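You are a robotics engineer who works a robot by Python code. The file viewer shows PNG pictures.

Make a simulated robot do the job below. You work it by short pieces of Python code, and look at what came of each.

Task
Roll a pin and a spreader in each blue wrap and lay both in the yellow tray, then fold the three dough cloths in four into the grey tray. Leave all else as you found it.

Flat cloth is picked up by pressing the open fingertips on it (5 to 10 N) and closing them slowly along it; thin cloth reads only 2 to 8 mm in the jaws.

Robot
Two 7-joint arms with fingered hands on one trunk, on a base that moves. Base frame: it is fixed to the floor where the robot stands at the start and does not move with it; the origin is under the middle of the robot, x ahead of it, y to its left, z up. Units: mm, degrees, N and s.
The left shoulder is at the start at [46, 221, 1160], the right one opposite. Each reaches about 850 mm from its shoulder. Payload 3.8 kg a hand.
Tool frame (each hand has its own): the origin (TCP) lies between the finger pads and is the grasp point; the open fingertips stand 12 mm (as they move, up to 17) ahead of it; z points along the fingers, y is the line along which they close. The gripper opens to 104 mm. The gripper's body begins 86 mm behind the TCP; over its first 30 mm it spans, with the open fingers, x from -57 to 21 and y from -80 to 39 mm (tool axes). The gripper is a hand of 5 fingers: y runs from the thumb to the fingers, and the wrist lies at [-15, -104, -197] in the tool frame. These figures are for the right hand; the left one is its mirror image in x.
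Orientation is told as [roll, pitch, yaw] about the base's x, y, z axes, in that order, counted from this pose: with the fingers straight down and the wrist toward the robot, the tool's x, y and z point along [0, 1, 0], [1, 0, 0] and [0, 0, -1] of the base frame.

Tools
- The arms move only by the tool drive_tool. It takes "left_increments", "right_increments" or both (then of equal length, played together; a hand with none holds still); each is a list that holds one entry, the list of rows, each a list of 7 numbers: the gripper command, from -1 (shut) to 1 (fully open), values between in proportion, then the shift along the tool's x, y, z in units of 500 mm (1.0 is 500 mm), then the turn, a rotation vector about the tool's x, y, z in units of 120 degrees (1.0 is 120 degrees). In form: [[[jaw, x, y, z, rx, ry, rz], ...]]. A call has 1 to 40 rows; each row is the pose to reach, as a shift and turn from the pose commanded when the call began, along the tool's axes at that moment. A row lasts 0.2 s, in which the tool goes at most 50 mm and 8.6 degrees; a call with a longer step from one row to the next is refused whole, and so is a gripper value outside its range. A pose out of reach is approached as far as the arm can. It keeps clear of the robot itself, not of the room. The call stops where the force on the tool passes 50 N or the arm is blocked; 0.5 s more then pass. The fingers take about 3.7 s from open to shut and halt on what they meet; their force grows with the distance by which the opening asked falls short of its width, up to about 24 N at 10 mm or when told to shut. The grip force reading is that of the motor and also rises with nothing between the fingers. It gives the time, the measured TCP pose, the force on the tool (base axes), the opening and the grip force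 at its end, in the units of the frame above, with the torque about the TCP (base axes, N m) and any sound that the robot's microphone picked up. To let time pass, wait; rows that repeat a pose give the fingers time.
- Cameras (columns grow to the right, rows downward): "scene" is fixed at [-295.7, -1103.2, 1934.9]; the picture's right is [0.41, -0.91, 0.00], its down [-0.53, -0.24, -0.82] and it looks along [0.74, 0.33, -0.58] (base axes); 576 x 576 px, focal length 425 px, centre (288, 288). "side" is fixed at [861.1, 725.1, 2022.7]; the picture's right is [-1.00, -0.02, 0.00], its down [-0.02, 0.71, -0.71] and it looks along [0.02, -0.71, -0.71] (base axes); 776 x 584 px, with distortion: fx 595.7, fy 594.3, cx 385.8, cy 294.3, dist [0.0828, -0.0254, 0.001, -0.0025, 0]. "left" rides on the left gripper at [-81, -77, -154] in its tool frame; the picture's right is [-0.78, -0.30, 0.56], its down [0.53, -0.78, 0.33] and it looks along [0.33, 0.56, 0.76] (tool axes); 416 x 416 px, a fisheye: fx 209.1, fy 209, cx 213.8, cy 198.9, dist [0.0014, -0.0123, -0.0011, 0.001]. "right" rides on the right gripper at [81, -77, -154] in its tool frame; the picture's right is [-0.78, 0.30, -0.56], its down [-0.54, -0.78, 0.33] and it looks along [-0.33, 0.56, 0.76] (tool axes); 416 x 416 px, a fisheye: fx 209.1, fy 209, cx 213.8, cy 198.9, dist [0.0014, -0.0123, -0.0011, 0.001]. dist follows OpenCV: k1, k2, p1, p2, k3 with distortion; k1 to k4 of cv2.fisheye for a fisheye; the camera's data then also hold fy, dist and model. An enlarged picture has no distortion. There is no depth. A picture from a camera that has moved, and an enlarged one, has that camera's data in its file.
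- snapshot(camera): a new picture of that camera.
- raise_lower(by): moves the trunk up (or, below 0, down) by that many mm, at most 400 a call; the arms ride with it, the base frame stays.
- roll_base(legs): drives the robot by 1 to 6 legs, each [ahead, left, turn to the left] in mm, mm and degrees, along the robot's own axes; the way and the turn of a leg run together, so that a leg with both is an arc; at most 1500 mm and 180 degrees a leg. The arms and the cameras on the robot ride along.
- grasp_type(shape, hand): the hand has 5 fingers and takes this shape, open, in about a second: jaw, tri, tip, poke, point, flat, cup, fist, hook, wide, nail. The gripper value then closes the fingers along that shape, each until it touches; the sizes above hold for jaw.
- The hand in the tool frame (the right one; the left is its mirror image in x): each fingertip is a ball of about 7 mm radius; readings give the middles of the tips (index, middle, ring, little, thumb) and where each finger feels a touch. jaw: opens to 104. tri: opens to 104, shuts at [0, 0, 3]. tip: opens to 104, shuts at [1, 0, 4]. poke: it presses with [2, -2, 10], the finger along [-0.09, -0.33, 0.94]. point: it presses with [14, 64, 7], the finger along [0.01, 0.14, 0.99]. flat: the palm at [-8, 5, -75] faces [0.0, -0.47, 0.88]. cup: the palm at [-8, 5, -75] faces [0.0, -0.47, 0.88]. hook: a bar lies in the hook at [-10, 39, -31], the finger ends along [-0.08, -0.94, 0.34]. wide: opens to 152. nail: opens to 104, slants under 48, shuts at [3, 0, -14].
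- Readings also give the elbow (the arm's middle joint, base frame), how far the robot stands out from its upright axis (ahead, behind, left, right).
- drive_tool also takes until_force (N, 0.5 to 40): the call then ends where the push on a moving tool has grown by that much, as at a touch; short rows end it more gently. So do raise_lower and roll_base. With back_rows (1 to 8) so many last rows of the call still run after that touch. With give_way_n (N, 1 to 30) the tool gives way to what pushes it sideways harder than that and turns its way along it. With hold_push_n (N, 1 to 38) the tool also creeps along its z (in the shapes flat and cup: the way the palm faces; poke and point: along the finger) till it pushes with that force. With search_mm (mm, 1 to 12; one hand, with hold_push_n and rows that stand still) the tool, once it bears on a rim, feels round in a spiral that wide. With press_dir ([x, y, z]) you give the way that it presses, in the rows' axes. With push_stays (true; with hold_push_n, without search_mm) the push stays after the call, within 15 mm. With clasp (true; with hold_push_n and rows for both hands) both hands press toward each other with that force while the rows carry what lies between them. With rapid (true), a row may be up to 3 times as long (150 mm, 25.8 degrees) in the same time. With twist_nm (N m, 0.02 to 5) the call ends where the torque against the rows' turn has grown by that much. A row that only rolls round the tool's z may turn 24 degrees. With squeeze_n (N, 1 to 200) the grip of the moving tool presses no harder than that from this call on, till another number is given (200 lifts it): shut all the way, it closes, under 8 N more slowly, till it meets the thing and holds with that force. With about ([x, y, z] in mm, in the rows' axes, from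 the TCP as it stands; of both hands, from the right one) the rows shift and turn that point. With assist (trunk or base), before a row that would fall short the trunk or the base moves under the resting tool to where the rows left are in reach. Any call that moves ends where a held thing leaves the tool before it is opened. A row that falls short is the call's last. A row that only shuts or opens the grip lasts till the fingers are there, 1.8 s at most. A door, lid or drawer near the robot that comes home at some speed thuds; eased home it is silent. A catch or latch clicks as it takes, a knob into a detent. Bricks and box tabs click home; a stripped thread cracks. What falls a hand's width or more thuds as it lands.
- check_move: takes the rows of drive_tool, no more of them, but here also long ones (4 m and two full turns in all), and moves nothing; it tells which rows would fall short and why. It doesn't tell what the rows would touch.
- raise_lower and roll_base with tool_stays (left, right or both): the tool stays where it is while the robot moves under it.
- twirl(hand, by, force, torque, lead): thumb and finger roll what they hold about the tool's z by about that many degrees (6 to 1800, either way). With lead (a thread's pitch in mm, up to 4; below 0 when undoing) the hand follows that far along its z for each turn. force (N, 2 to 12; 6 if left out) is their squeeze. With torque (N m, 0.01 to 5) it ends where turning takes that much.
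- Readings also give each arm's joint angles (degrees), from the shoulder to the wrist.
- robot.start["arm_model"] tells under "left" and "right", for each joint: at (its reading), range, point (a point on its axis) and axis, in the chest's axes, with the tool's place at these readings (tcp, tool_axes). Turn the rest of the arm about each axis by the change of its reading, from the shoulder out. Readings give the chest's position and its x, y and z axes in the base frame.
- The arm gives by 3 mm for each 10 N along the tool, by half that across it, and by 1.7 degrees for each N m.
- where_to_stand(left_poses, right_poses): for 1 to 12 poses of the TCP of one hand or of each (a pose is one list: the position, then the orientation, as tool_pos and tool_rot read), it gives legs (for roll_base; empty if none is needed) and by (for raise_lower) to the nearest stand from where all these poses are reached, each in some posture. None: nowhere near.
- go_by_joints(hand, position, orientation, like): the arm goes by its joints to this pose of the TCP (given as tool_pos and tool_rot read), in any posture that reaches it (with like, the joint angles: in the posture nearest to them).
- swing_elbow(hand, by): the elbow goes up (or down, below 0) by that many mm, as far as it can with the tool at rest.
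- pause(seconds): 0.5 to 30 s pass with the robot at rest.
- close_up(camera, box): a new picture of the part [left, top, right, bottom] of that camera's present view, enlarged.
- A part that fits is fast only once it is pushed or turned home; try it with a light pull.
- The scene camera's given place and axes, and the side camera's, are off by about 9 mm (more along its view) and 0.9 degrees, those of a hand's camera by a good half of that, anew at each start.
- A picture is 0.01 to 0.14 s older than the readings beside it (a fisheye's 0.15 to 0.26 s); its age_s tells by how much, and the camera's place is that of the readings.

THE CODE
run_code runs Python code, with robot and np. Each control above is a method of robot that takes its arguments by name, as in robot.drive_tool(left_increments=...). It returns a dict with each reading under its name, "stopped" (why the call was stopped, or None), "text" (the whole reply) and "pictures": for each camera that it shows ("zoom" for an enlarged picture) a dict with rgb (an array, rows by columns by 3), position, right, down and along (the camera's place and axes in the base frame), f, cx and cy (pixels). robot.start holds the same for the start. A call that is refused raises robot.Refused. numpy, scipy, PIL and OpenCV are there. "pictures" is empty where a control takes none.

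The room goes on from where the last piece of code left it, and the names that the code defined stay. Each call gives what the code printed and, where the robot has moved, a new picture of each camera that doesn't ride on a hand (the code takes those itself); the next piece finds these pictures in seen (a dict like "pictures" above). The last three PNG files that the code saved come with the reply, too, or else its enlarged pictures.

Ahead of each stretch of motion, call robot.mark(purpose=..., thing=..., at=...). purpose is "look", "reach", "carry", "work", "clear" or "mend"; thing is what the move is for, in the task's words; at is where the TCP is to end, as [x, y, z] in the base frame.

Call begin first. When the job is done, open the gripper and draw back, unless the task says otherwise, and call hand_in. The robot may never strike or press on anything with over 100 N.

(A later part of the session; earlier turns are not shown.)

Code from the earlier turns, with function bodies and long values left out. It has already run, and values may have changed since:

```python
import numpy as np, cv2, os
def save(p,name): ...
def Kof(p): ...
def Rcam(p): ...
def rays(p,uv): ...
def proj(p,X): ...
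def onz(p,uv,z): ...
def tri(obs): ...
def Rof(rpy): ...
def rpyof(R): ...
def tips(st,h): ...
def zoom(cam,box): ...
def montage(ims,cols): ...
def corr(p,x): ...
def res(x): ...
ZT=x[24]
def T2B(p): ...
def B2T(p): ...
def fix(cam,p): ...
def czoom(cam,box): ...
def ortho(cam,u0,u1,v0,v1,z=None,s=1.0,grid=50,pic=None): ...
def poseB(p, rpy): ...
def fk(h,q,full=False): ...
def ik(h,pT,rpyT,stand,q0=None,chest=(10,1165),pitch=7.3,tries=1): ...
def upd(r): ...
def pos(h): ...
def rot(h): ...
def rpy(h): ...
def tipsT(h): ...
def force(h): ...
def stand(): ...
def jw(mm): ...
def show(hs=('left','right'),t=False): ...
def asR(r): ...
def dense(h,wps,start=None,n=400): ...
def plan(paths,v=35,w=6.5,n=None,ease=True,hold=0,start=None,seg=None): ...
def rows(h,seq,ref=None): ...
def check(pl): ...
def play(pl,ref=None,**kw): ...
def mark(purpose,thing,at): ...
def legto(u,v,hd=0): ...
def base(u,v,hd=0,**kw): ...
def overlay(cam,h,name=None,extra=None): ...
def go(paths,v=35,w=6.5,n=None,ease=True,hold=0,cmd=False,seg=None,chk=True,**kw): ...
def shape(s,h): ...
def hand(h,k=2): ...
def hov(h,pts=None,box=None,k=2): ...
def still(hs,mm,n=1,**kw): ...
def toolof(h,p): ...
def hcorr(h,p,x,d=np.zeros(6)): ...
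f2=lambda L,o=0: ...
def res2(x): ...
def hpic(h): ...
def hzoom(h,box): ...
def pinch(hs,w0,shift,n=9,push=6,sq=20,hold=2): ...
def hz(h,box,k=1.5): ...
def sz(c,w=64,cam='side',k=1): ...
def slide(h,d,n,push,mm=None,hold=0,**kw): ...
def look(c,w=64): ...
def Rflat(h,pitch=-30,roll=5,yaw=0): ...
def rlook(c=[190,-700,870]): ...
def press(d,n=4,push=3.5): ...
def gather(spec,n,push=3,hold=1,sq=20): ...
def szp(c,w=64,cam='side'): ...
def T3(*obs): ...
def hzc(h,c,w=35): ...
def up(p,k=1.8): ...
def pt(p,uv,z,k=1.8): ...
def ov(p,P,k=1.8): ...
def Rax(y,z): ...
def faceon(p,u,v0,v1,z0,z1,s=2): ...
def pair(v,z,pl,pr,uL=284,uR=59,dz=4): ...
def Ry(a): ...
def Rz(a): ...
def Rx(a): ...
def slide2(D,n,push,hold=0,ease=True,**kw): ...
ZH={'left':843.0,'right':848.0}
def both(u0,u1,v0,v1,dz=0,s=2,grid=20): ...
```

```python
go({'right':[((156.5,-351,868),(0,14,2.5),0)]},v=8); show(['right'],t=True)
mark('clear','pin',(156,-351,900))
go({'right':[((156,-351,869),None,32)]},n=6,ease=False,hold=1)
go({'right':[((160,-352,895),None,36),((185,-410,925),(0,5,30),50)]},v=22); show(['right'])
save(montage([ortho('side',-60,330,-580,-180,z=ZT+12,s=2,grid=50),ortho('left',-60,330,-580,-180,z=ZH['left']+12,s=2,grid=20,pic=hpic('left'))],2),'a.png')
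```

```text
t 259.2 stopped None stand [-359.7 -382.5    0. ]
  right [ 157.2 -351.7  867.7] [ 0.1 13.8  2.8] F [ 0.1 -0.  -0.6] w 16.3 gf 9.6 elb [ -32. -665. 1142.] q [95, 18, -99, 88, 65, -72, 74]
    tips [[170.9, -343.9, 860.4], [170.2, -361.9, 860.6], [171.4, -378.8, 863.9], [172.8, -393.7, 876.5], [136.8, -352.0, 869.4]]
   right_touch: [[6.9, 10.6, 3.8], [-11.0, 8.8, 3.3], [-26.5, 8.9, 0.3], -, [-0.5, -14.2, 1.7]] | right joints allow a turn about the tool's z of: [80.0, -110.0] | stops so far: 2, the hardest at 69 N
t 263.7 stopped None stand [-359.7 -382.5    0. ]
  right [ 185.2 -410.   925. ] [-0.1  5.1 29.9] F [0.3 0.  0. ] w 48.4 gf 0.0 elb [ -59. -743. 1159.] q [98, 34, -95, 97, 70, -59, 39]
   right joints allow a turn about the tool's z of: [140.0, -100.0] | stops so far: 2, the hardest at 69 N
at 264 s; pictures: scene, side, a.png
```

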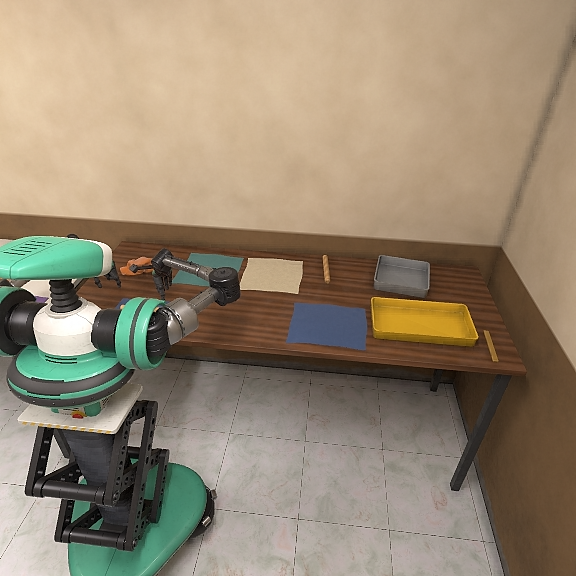

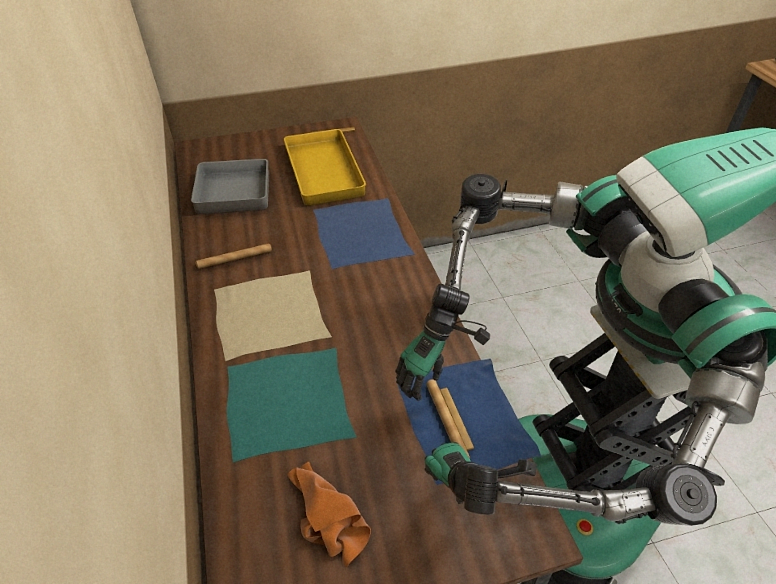

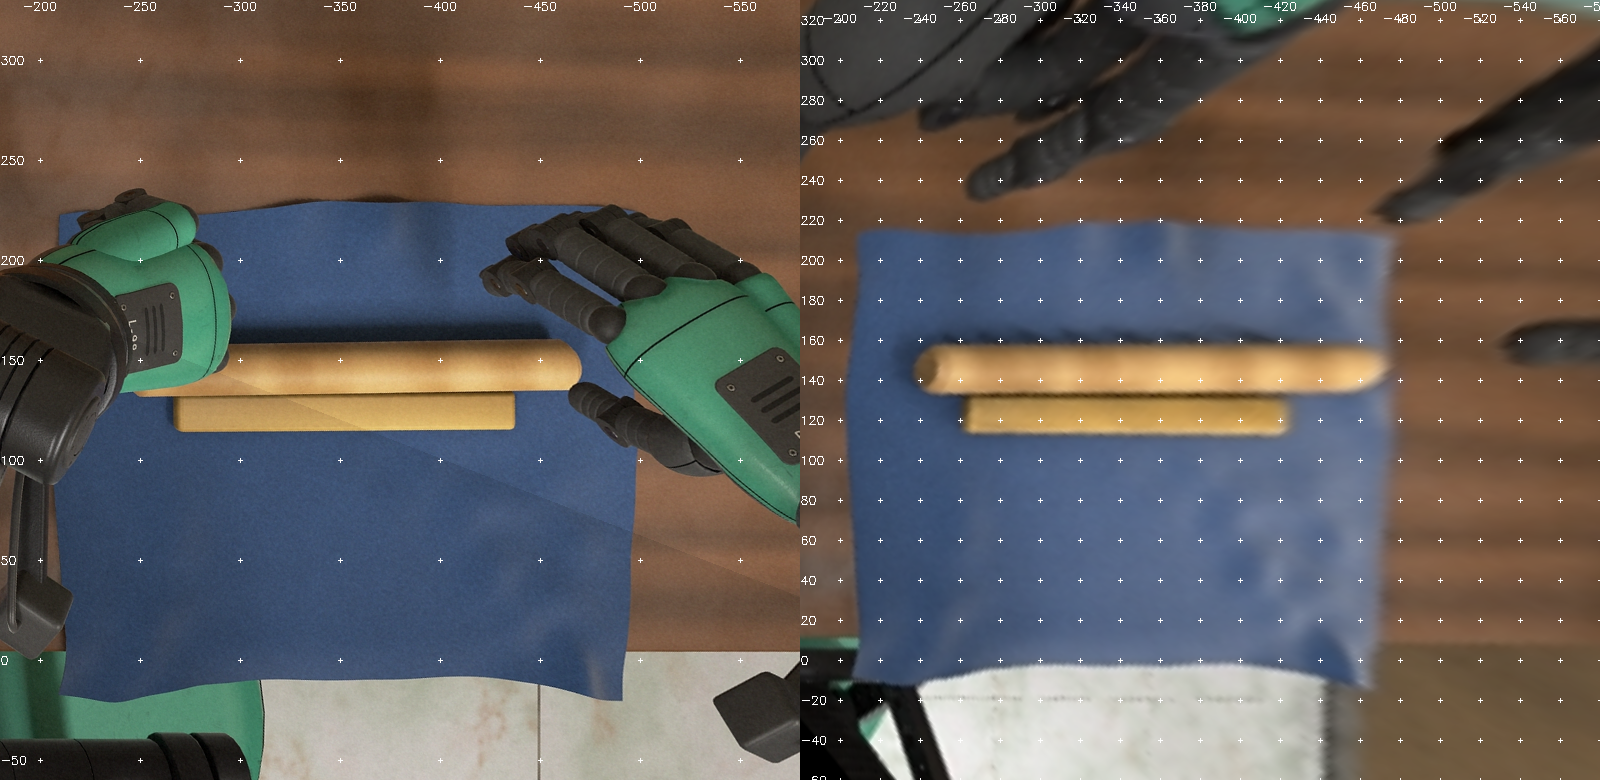

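```python
shape('tip','right')
def tcp_for_thumb(th,R,w): return np.array(th,float)-R@np.array([0,-(w/2+7),3.0])
def tcp_for_index(ix,R,w): return np.array(ix,float)-R@np.array([0,(w/2+7),4.0])
RL=Rof((0,-3,-62)); RR=Rof((0,-3,62))
mark('reach','blue wrap (far corners)',tcp_for_thumb((200,-224,851),RL,68))
go({'left':[(tcp_for_thumb((200,-224,872),RL,68),RL,68)],'right':[(tcp_for_thumb((207,-495,877),RR,68),RR,68)]},v=25,n=8); show(t=True)
save(montage([ortho('side',100,300,-580,-160,s=2,grid=50)]+both(100,300,-580,-160),2),'a.png')
```

```text
t 266.8 stopped None stand [-359.7 -382.5    0. ]
  left [ 219.2 -260.   877.2] [  0.   -3.1 -62. ] F [ 0.1 -0.3  0.1] w 70.0 gf 0.0 elb [-109.    9. 1043.] q [64, 40, -57, 83, 84, -62, -32]
    tips [[238.6, -296.6, 876.1], [224.5, -249.8, 923.6], [235.2, -239.0, 932.2], [245.8, -232.9, 938.5], [199.6, -223.5, 871.4]]
  right [ 226.  -458.1  882.4] [ 0.1 -2.9 62.2] F [ 0.1  0.2 -0.3] w 73.5 gf 0.0 elb [ -76. -762. 1112.] q [86, 39, -87, 80, 100, -48, -28]
    tips [[245.8, -420.9, 880.5], [231.4, -467.8, 929.5], [242.7, -478.7, 936.1], [252.8, -484.3, 944.0], [205.7, -496.8, 877.9]]
   left joints allow a turn about the tool's z of: [70.0, -190.0] | right joints allow a turn about the tool's z of: [170.0, -60.0] | stops so far: 2, the hardest at 69 N
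at 267 s; pictures: scene, side, a.png
```

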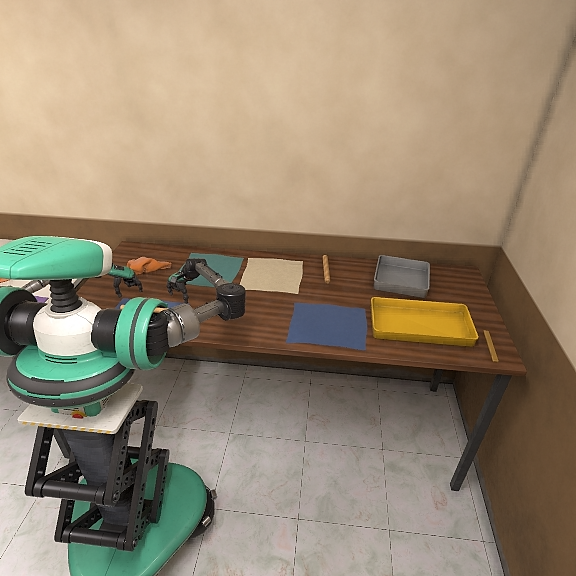

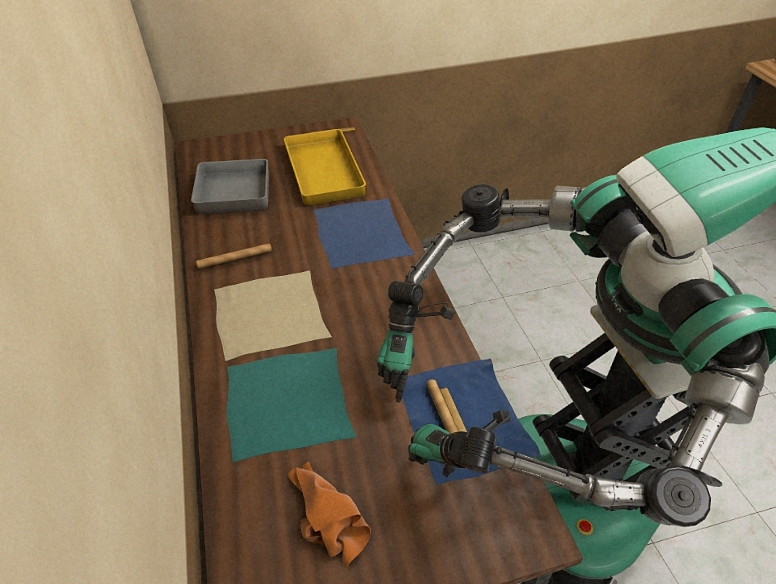

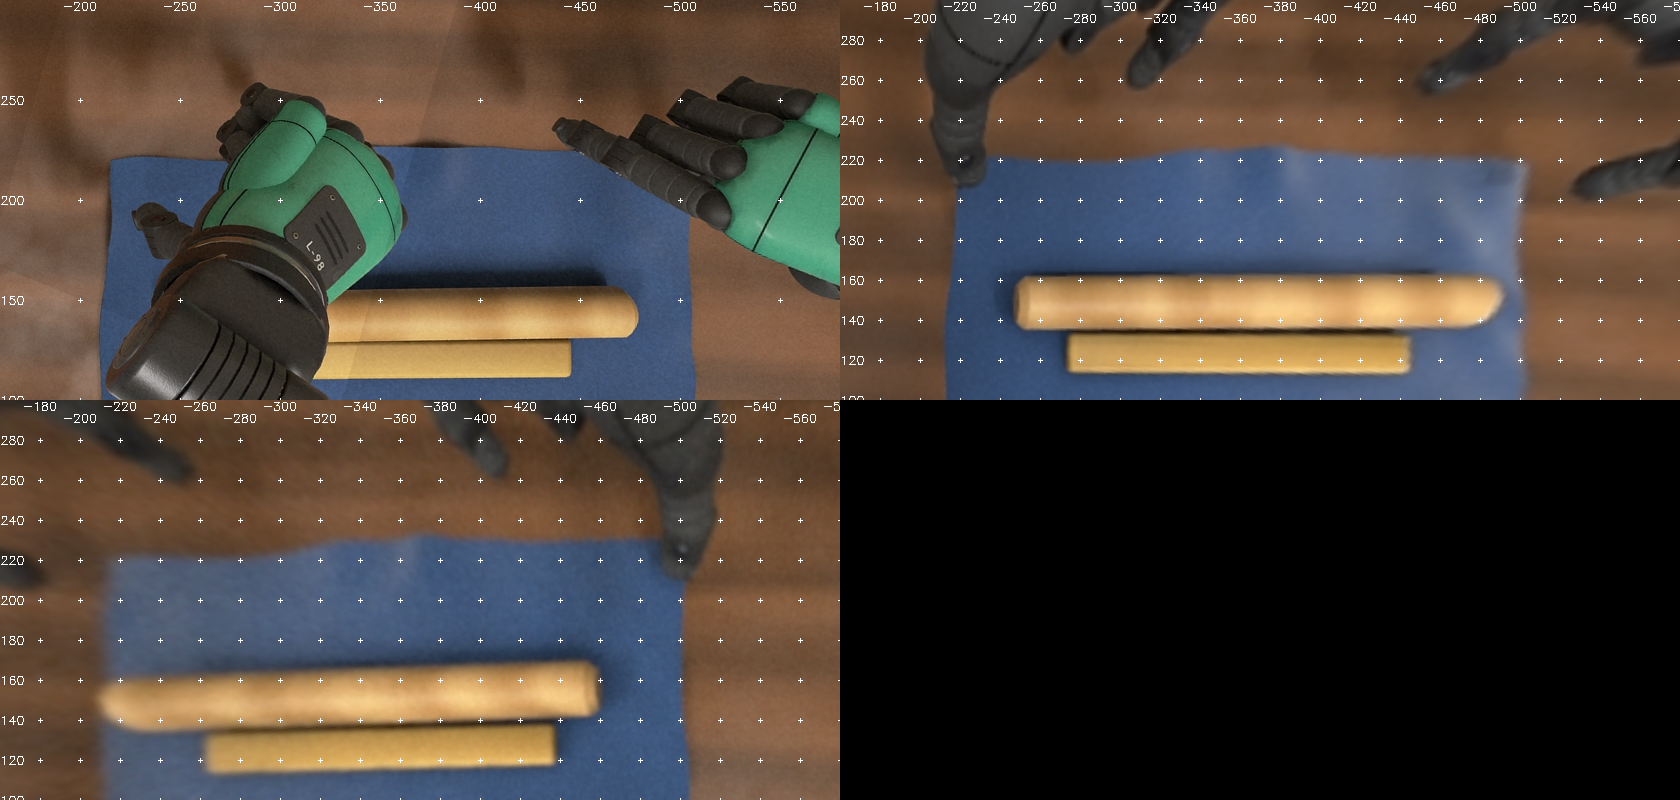

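```python
go({'left':[(tcp_for_thumb((200,-227,851),RL,69),RL,68)],'right':[(tcp_for_thumb((208.5,-492,857.5),RR,70),RR,68)]},v=12)
press(['left','right'],3,3); show(t=True)
slide2({'left':(0,-20,0),'right':(0,20,0)},4,3); show(t=True)
save(montage([up(hzc('left',[205,-290,850],60)),up(hzc('right',[210,-430,850],60)),sz([210,-360,850],64)],2),'a.png')
```

```text
t 269.1 stopped None stand [-359.7 -382.5    0. ]
  left [ 219.  -263.4  853.4] [  0.2  -2.6 -62.1] F [ 0.2 -0.4  2.1] w 70.0 gf 0.0 elb [-109.    4. 1035.] q [63, 39, -58, 81, 83, -60, -33]
    tips [[238.3, -300.0, 852.0], [224.4, -253.6, 899.9], [235.1, -242.9, 908.6], [245.7, -236.9, 914.9], [199.5, -226.8, 847.9]]
  right [ 228.  -455.6  862.7] [-0.1 -2.9 62. ] F [0.5 0.6 3.1] w 68.6 gf 0.0 elb [ -73. -757. 1106.] q [85, 38, -89, 79, 100, -45, -29]
    tips [[246.5, -418.9, 860.8], [233.2, -465.2, 909.9], [244.2, -474.6, 917.6], [254.5, -482.5, 922.7], [209.3, -492.2, 858.3]]
   left_mean force: [0.21, -0.1, 0.92] | right_mean force: [0.3, 0.57, 2.19] | left joints allow a turn about the tool's z of: [70.0, -190.0] | right joints allow a turn about the tool's z of: [170.0, -60.0] | stops so far: 2, the hardest at 69 N
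t 270.4 stopped None stand [-359.7 -382.5    0. ]
  left [ 219.3 -283.3  853.4] [  0.2  -2.6 -62.1] F [0.1 0.4 1.2] w 68.4 gf 0.1 elb [-103.   -7. 1033.] q [63, 37, -58, 81, 81, -59, -31]
    tips [[238.5, -319.8, 852.0], [224.6, -273.5, 899.9], [235.3, -262.8, 908.6], [245.9, -256.8, 914.9], [199.7, -246.7, 847.9]]
  right [ 228.6 -436.1  862.8] [-0.1 -2.9 62. ] F [ 0.1 -0.7  2.8] w 69.3 gf 0.1 elb [ -67. -745. 1106.] q [85, 35, -89, 78, 98, -45, -26]
    tips [[247.1, -399.4, 860.9], [233.8, -445.7, 910.0], [244.8, -455.1, 917.7], [255.0, -463.0, 922.8], [209.9, -472.7, 858.4]]
   left joints allow a turn about the tool's z of: [60.0, -180.0] | right joints allow a turn about the tool's z of: [160.0, -60.0] | stops so far: 2, the hardest at 69 N
at 271 s; pictures: scene, side, a.png
```

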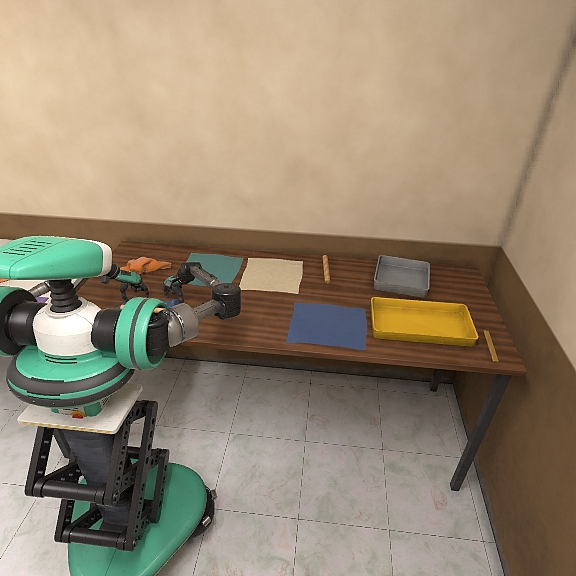

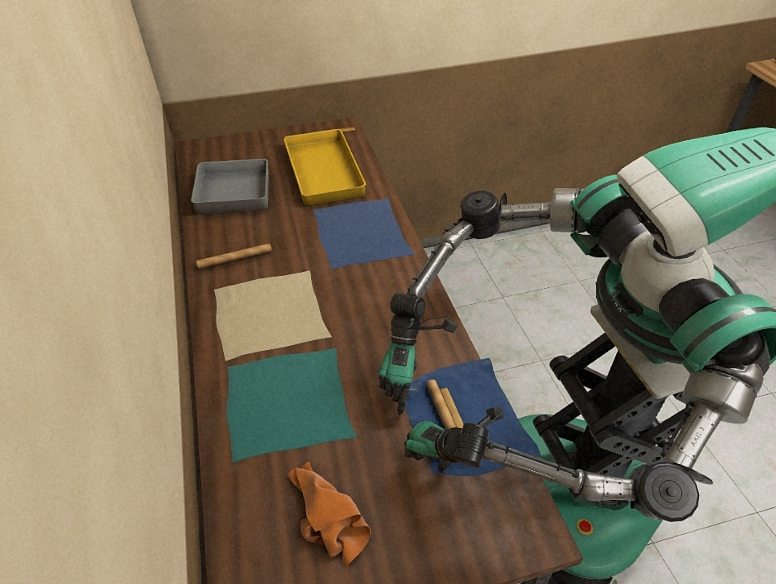

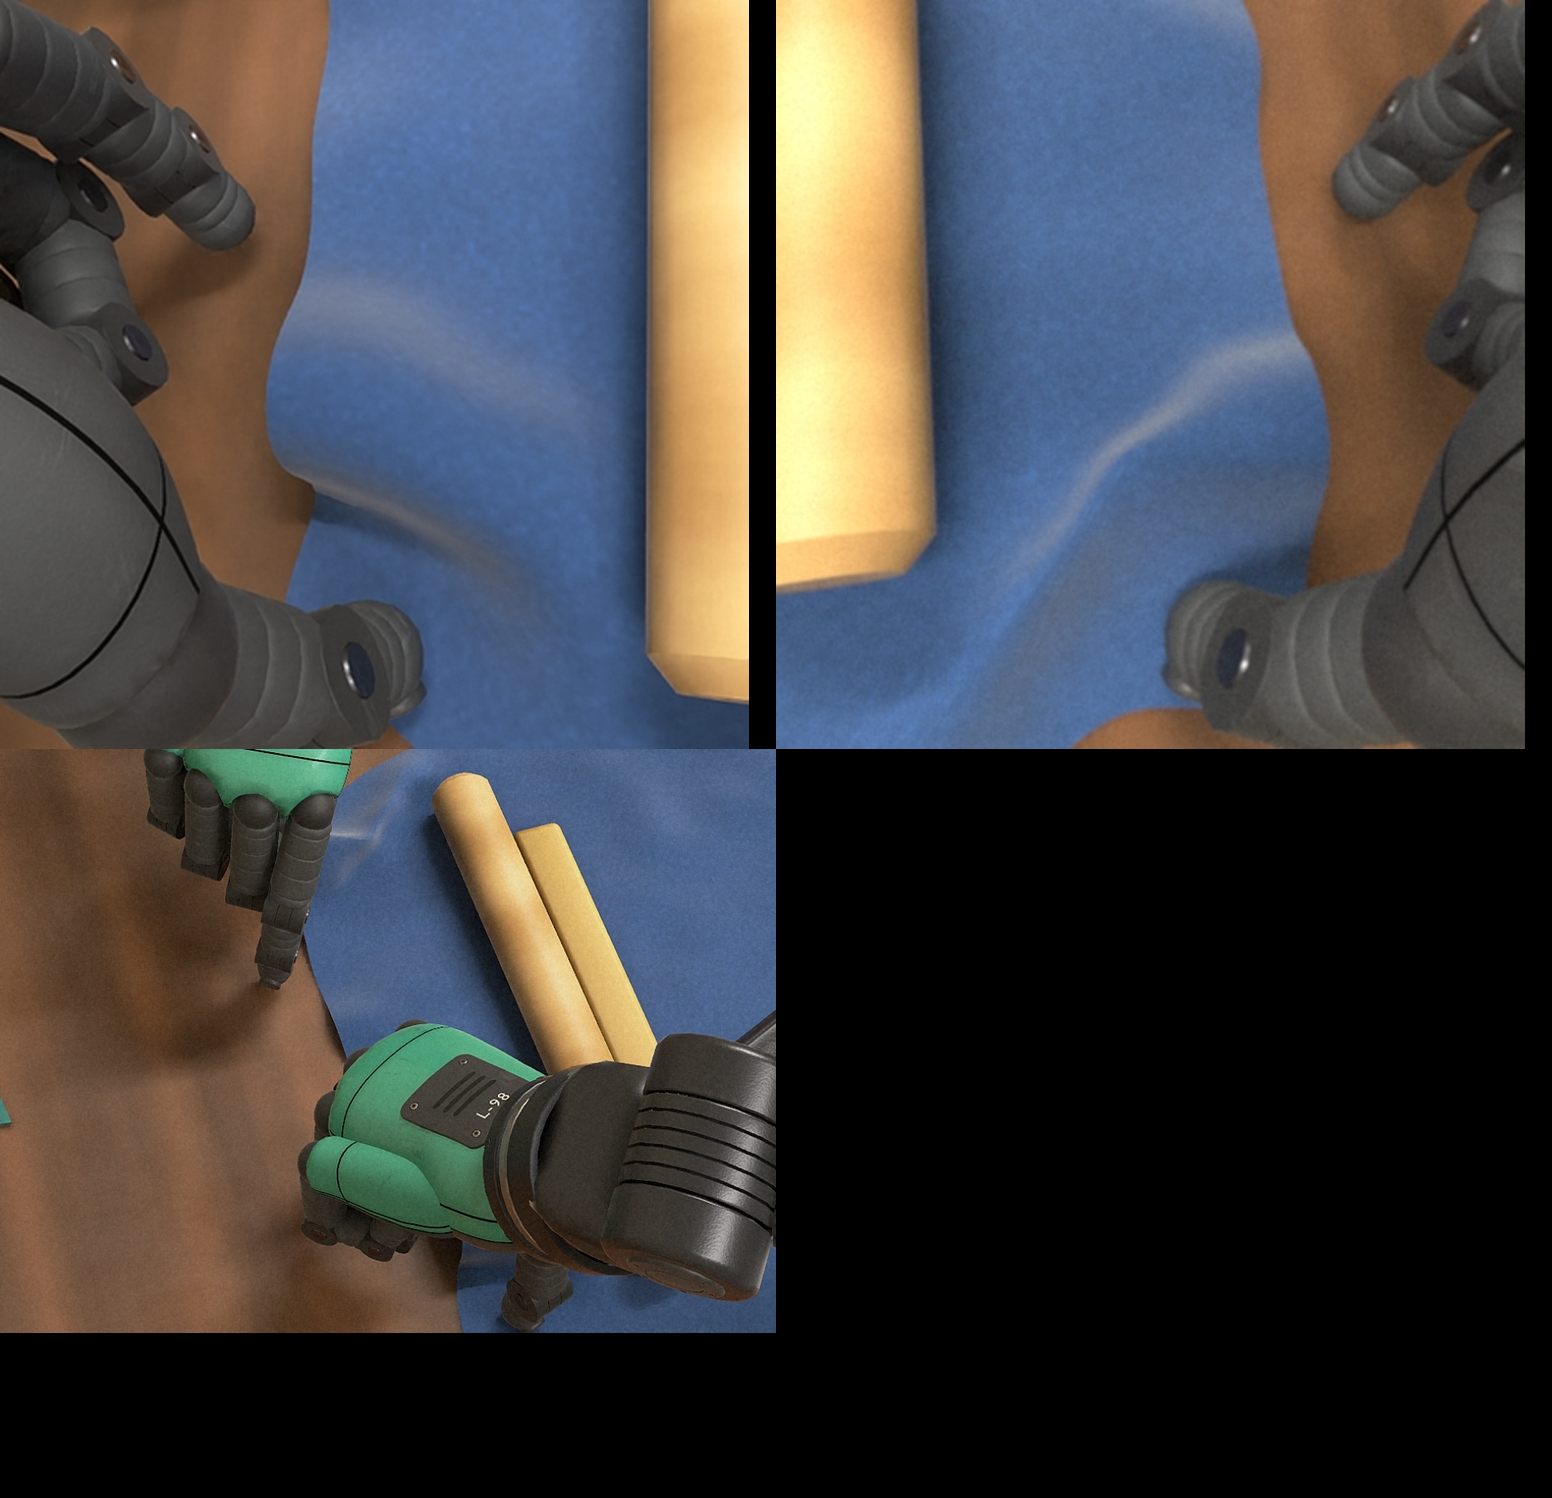

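```python
pL=hzc('left',[205,-290,850],60); pR=hzc('right',[210,-430,850],60)
def onu(p,uv,u,k=1.8):
    d=rays(p,(np.array(uv,float)+.5)/k-.5)[0]; o=B2T(p['position']); d=B2T(p['position']+d)-o; return (o+d*(u-o[0])/d[0]).round(0)
for uv in [(328,20),(312,180),(305,270),(280,330),(267,400),(275,455),(314,487),(313,515),(288,595)]:
    print('L',uv,pt(pL,uv,843.5),onu(pL,uv,222))
for uv in [(482,20),(484,150),(505,270),(522,335),(545,390),(553,450),(543,510),(532,580)]:
    print('R',uv,pt(pR,uv,850),onu(pR,uv,229))
save(montage([hz('left',[190,130,290,230],1.8),hz('right',[130,130,230,230],1.8),sz([220,-280,850],48,'scene'),sz([220,-440,850],48,'scene')],2),'a.png')
```

```text
L (328, 20) [[ 223. -359.  844.]] [ 222. -358.  845.]
L (312, 180) [[ 223. -326.  844.]] [ 222. -325.  844.]
L (305, 270) [[ 222. -308.  844.]] [ 222. -308.  843.]
L (280, 330) [[ 226. -298.  844.]] [ 222. -296.  848.]
L (267, 400) [[ 227. -285.  844.]] [ 222. -284.  850.]
L (275, 455) [[ 224. -276.  844.]] [ 222. -276.  846.]
L (314, 487) [[ 215. -271.  844.]] [ 222. -273.  833.]
L (313, 515) [[ 215. -267.  844.]] [ 222. -268.  833.]
L (288, 595) [[ 218. -254.  844.]] [ 222. -255.  837.]
R (482, 20) [[ 235. -365.  850.]] [ 229. -370.  858.]
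R (484, 150) [[ 232. -393.  850.]] [ 229. -394.  854.]
R (505, 270) [[ 233. -416.  850.]] [ 229. -418.  856.]
R (522, 335) [[ 235. -427.  850.]] [ 229. -430.  858.]
R (545, 390) [[ 238. -437.  850.]] [ 229. -440.  862.]
R (553, 450) [[ 238. -447.  850.]] [ 229. -449.  863.]
R (543, 510) [[ 235. -457.  850.]] [ 229. -458.  858.]
R (532, 580) [[ 231. -467.  850.]] [ 229. -467.  853.]
at 271 s; pictures: a.png
```

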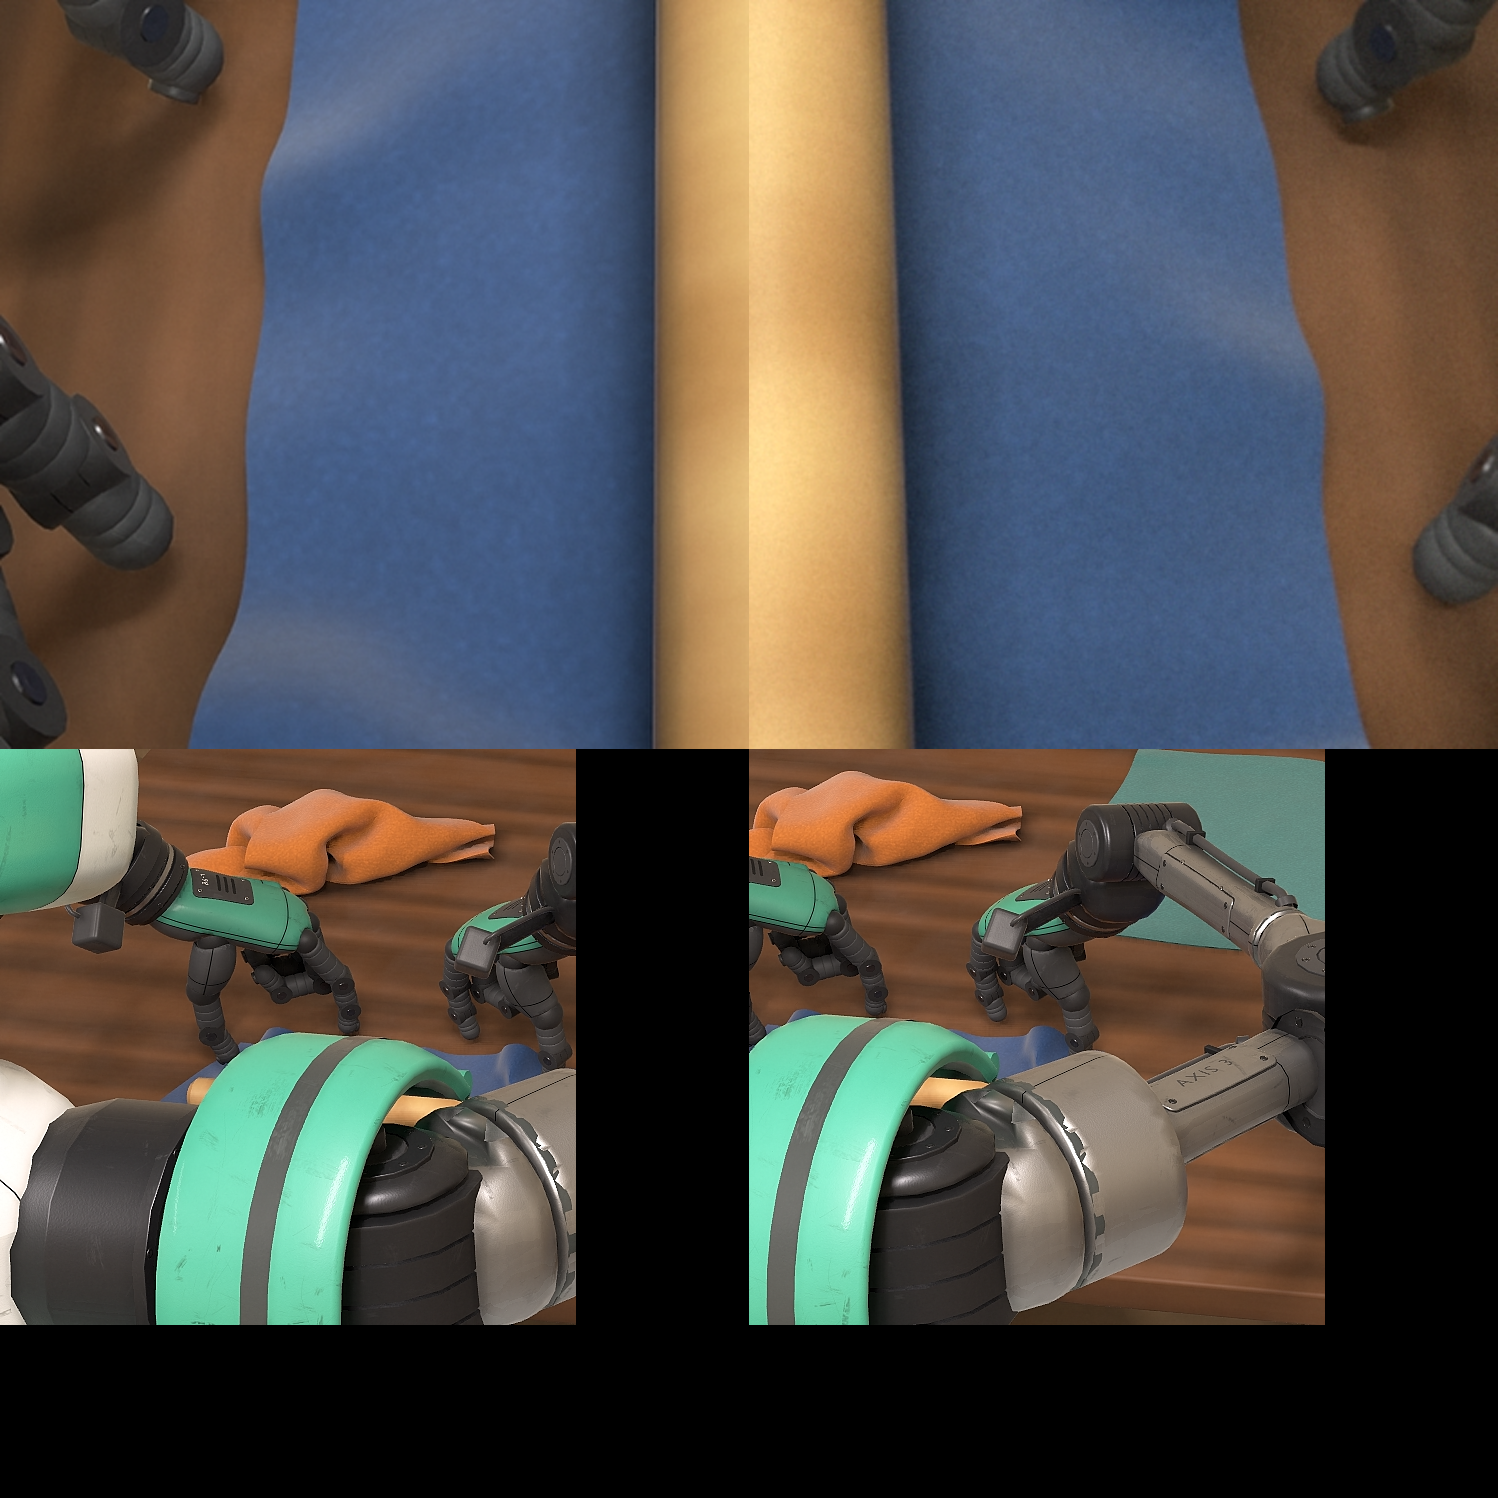

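```python
TH_={h:tipsT(h)[4].copy() for h in('left','right')}
def seq_thumb(h,ws,yaws,pitches,dth=None):
    out=[]
    for i,(w,y,p) in enumerate(zip(ws,yaws,pitches)):
        R=Rof((0,p,y)); th=TH_[h]+(0 if dth is None else np.array(dth[i]))
        out.append((tcp_for_thumb(th,R,w),R,jw(w)))
    return out
ws=[63,58,53,48,43,38,33,30]; f=np.minimum(1,np.arange(1,9)/5)
play({'left':seq_thumb('left',ws,-62+9*f,-2.6+1.8*f),'right':seq_thumb('right',ws,62-11*f,-2.9+2*f)},hold_push_n=2,squeeze_n=5); show(t=True)
save(montage([up(hzc('left',[205,-270,850],45)),up(hzc('right',[215,-450,850],45)),sz([210,-360,850],64)],2),'a.png')
```

```text
t 272.8 stopped None stand [-359.7 -382.5    0. ]
  left [ 213.2 -264.8  851.9] [ -0.2  -1.1 -53. ] F [ 0.  -0.2  0.3] w 29.7 gf 0.0 elb [-116.   11. 1035.] q [62, 41, -59, 87, 75, -58, -18]
    tips [[222.3, -278.0, 849.3], [217.2, -255.0, 902.0], [227.9, -242.6, 909.7], [238.2, -234.9, 916.1], [201.6, -250.4, 849.5]]
  right [ 223.4 -454.9  861.5] [ 0.3 -0.9 50.8] F [ 0.3 -0.1  0.9] w 30.8 gf 0.0 elb [ -75. -763. 1117.] q [88, 39, -93, 85, 87, -42, -6]
    tips [[236.7, -439.4, 858.1], [227.2, -464.2, 909.4], [238.1, -476.8, 916.5], [246.6, -484.5, 923.7], [208.8, -473.7, 858.5]]
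   left joints allow a turn about the tool's z of: [80.0, -180.0] | right joints allow a turn about the tool's z of: [160.0, -70.0] | stops so far: 2, the hardest at 69 N
at 273 s; pictures: scene, side, a.png
```

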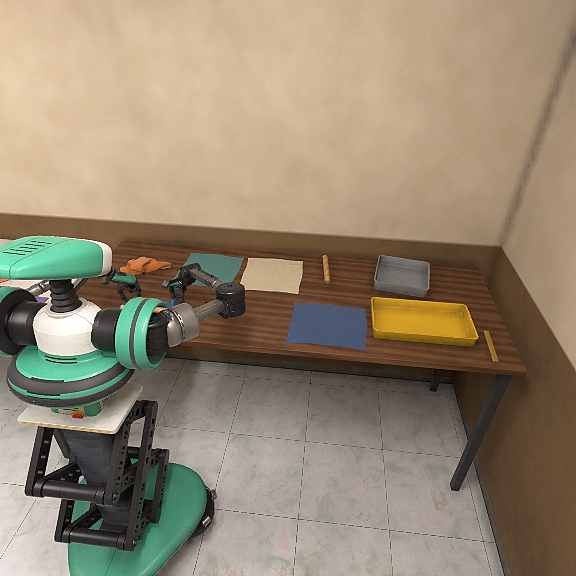

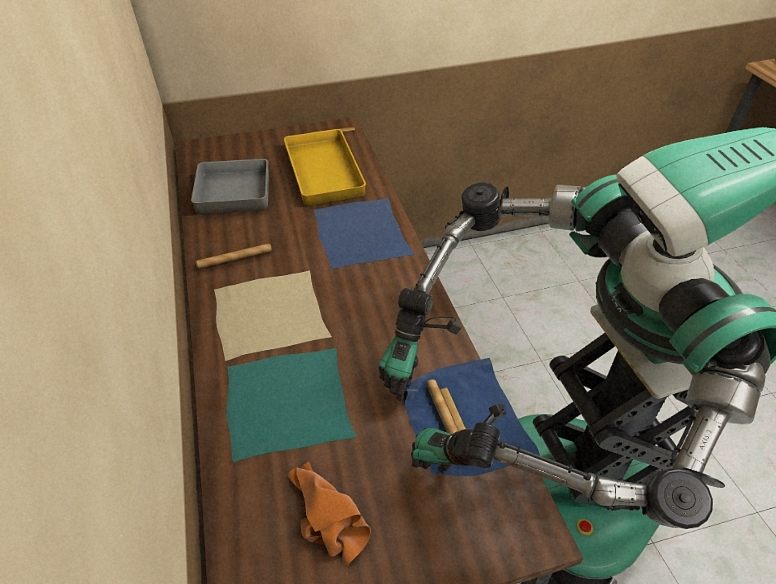

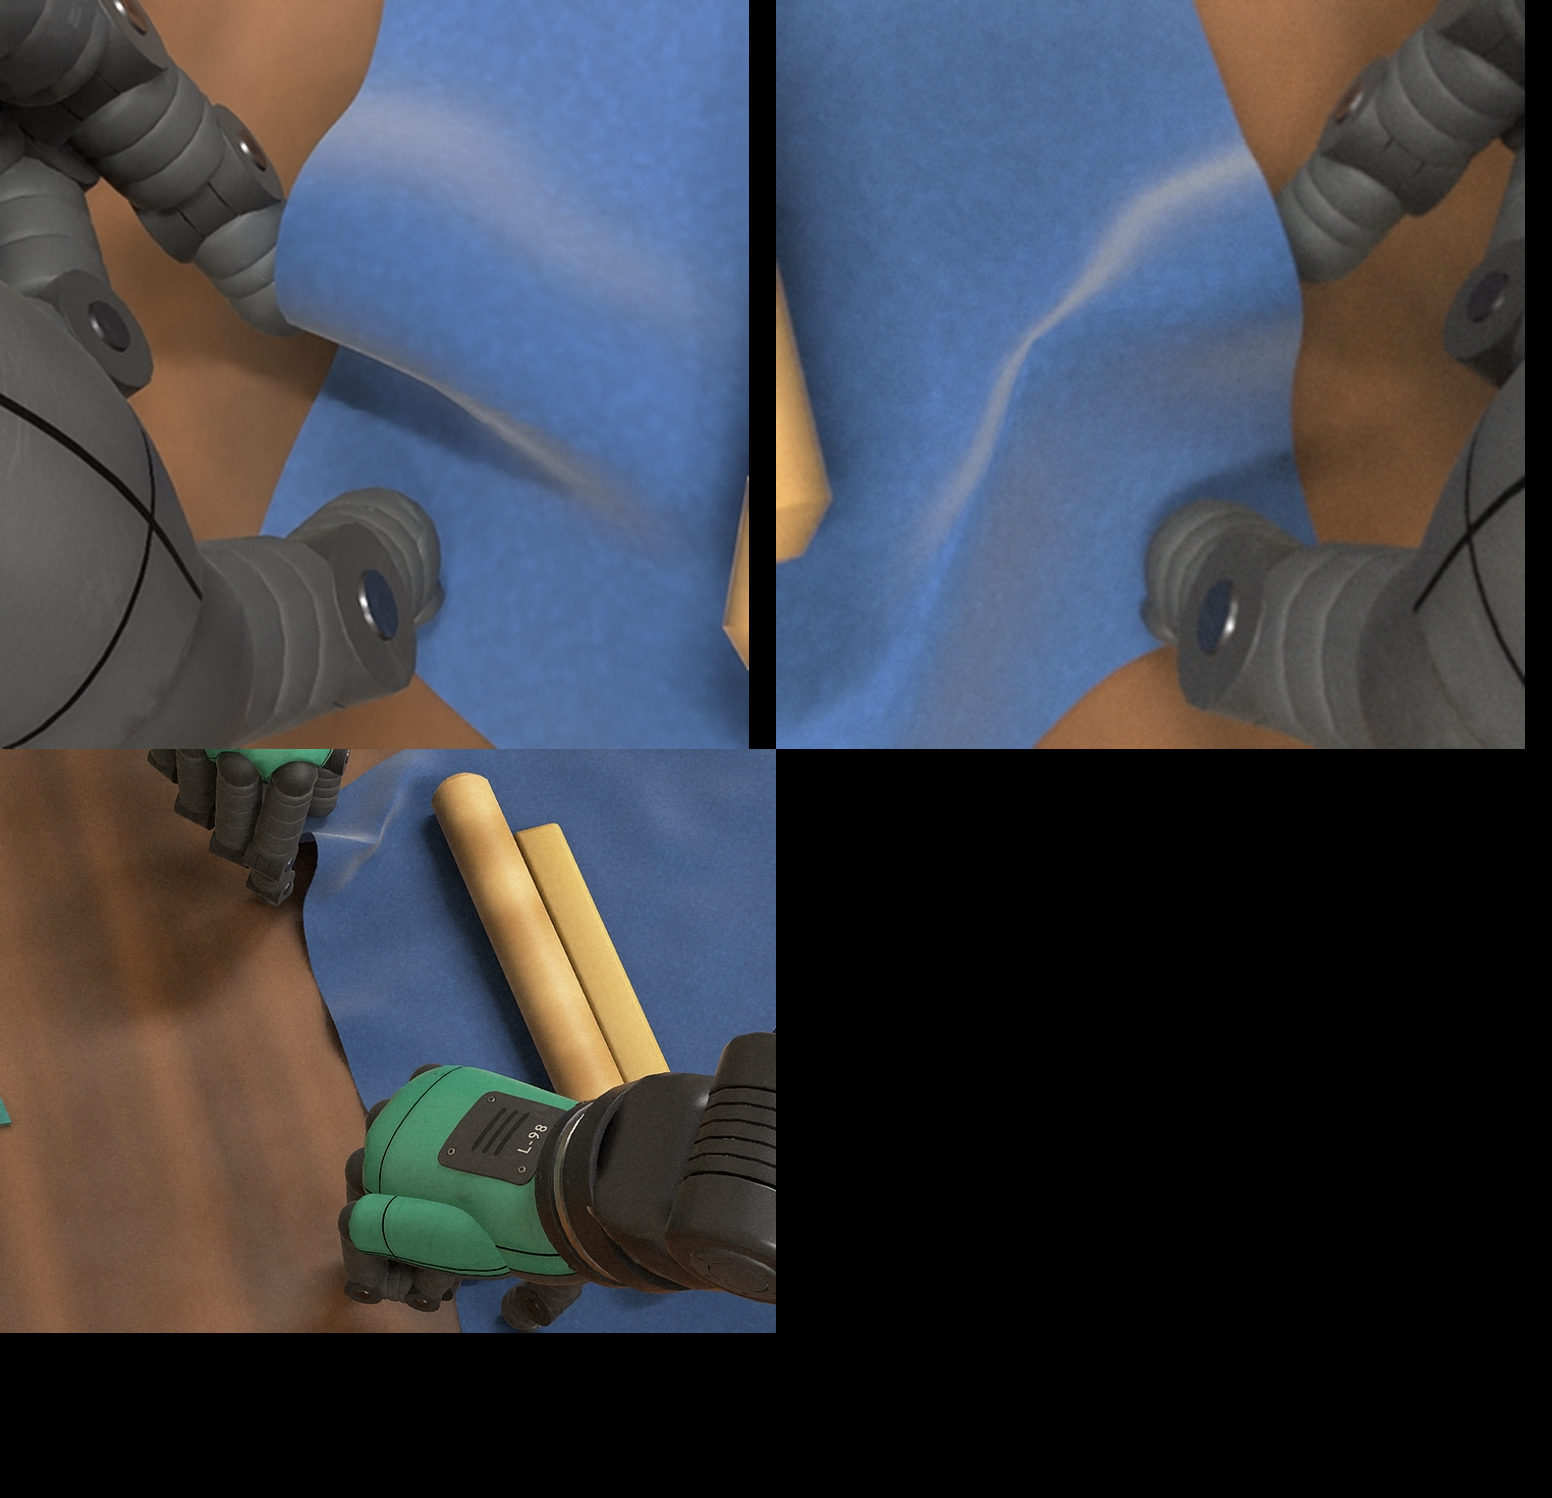

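```python
def seq_index(ix0,ix1,a0,a1,w0,w1,n):
    out=[]
    for i in range(1,n+1):
        f=i/n; R=Rof(np.array(a0)*(1-f)+np.array(a1)*f); w=w0+(w1-w0)*f; ix=np.array(ix0)*(1-f)+np.array(ix1)*f
        out.append((tcp_for_index(ix,R,max(w,-2)),R,jw(max(w,0))))
    return out
IL=tipsT('left')[0]; IR=tipsT('right')[0]
IL0=pos('left')+rot('left')@np.array([0,20,4.]); IR0=pos('right')+rot('right')@np.array([0,21,4.])
IL1=np.array([207,-275,851.5]); IR1=np.array([217,-444,860.])
pl={'left':seq_index(IL0,IL1,(0,-1,-53),(0,33,-27),28,18,7),'right':seq_index(IR0,IR1,(0,-1,51),(0,33,27),29,18,7)}
print(check(pl)[:200]); play(pl); show(t=True)
ims=[up(hzc('left',[205,-270,855],45)),up(hzc('right',[215,-450,860],45))]
pl={'left':seq_index(IL1,IL1+[-2,1,2],(0,33,-27),(0,33,-27),18,-2,4),'right':seq_index(IR1,IR1+[-2,-1,2],(0,33,27),(0,33,27),18,-2,4)}
for h in pl: pl[h]+=[pl[h][-1]]*2
play(pl,squeeze_n=5); show(t=True)
save(montage(ims+[up(hzc('left',[205,-270,855],45)),up(hzc('right',[215,-450,860],45))],2),'a.png')
```

```text
every row is in reach
left fingertips at the last pose, as now bent (base frame): [[776.0, 45.0, 848.0], [784.0, 53.0, 906.0], [789.0, 68.0, 914.0], [793.0, 80.0, 920.0], [739.0, 51.0, 874.0]]
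right f
t 275.1 stopped None stand [-359.7 -382.5    0. ]
  left [ 196.8 -268.9  863.6] [  0.2  33.3 -27. ] F [ 0.4 -0.3  0.5] w 16.9 gf 0.0 elb [ -50.  -80. 1071.] q [77, 21, -67, 65, 66, -91, 12]
    tips [[207.1, -274.1, 851.5], [220.2, -272.3, 904.6], [231.0, -258.3, 914.7], [238.3, -247.8, 920.5], [183.8, -262.4, 870.2]]
  right [ 207.2 -448.6  871. ] [-0.1 32.6 26.8] F [ 0.1 -0.   0.2] w 18.3 gf 0.0 elb [ -29. -651. 1141.] q [94, 15, -97, 58, 90, -77, 16]
    tips [[215.9, -443.1, 858.3], [230.3, -446.0, 913.2], [239.8, -459.9, 921.2], [247.5, -469.7, 926.5], [192.5, -455.7, 877.3]]
   left joints allow a turn about the tool's z of: [50.0, -70.0] | right joints allow a turn about the tool's z of: [70.0, -40.0] | stops so far: 2, the hardest at 69 N
t 276.8 stopped None stand [-359.7 -382.5    0. ]
  left [ 202.6 -273.9  860.3] [ -0.5  32.9 -27.2] F [0.5 0.  0.3] w 0.0 gf 3.2 elb [ -49.  -88. 1071.] q [77, 20, -67, 63, 65, -90, 11]
    tips [[203.9, -275.8, 854.4], [226.8, -275.6, 901.9], [235.1, -262.3, 910.6], [242.8, -254.5, 916.7], [194.5, -269.4, 861.6]]
  right [ 212.5 -446.9  869.2] [ 0.1 33.1 27. ] F [0.3 0.  0.5] w 0.0 gf 4.9 elb [ -27. -642. 1138.] q [94, 13, -97, 54, 91, -78, 14]
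    tips [[212.8, -445.0, 863.8], [235.7, -444.8, 910.7], [245.6, -458.0, 919.1], [254.0, -467.1, 925.2], [203.4, -451.7, 870.8]]
   left_mean force: [0.58, 0.14, 0.37] | right_mean force: [0.38, 0.15, 0.43] | left joints allow a turn about the tool's z of: [40.0, -60.0] | right joints allow a turn about the tool's z of: [60.0, -30.0] | stops so far: 2, the hardest at 69 N
at 277 s; pictures: scene, side, a.png
```

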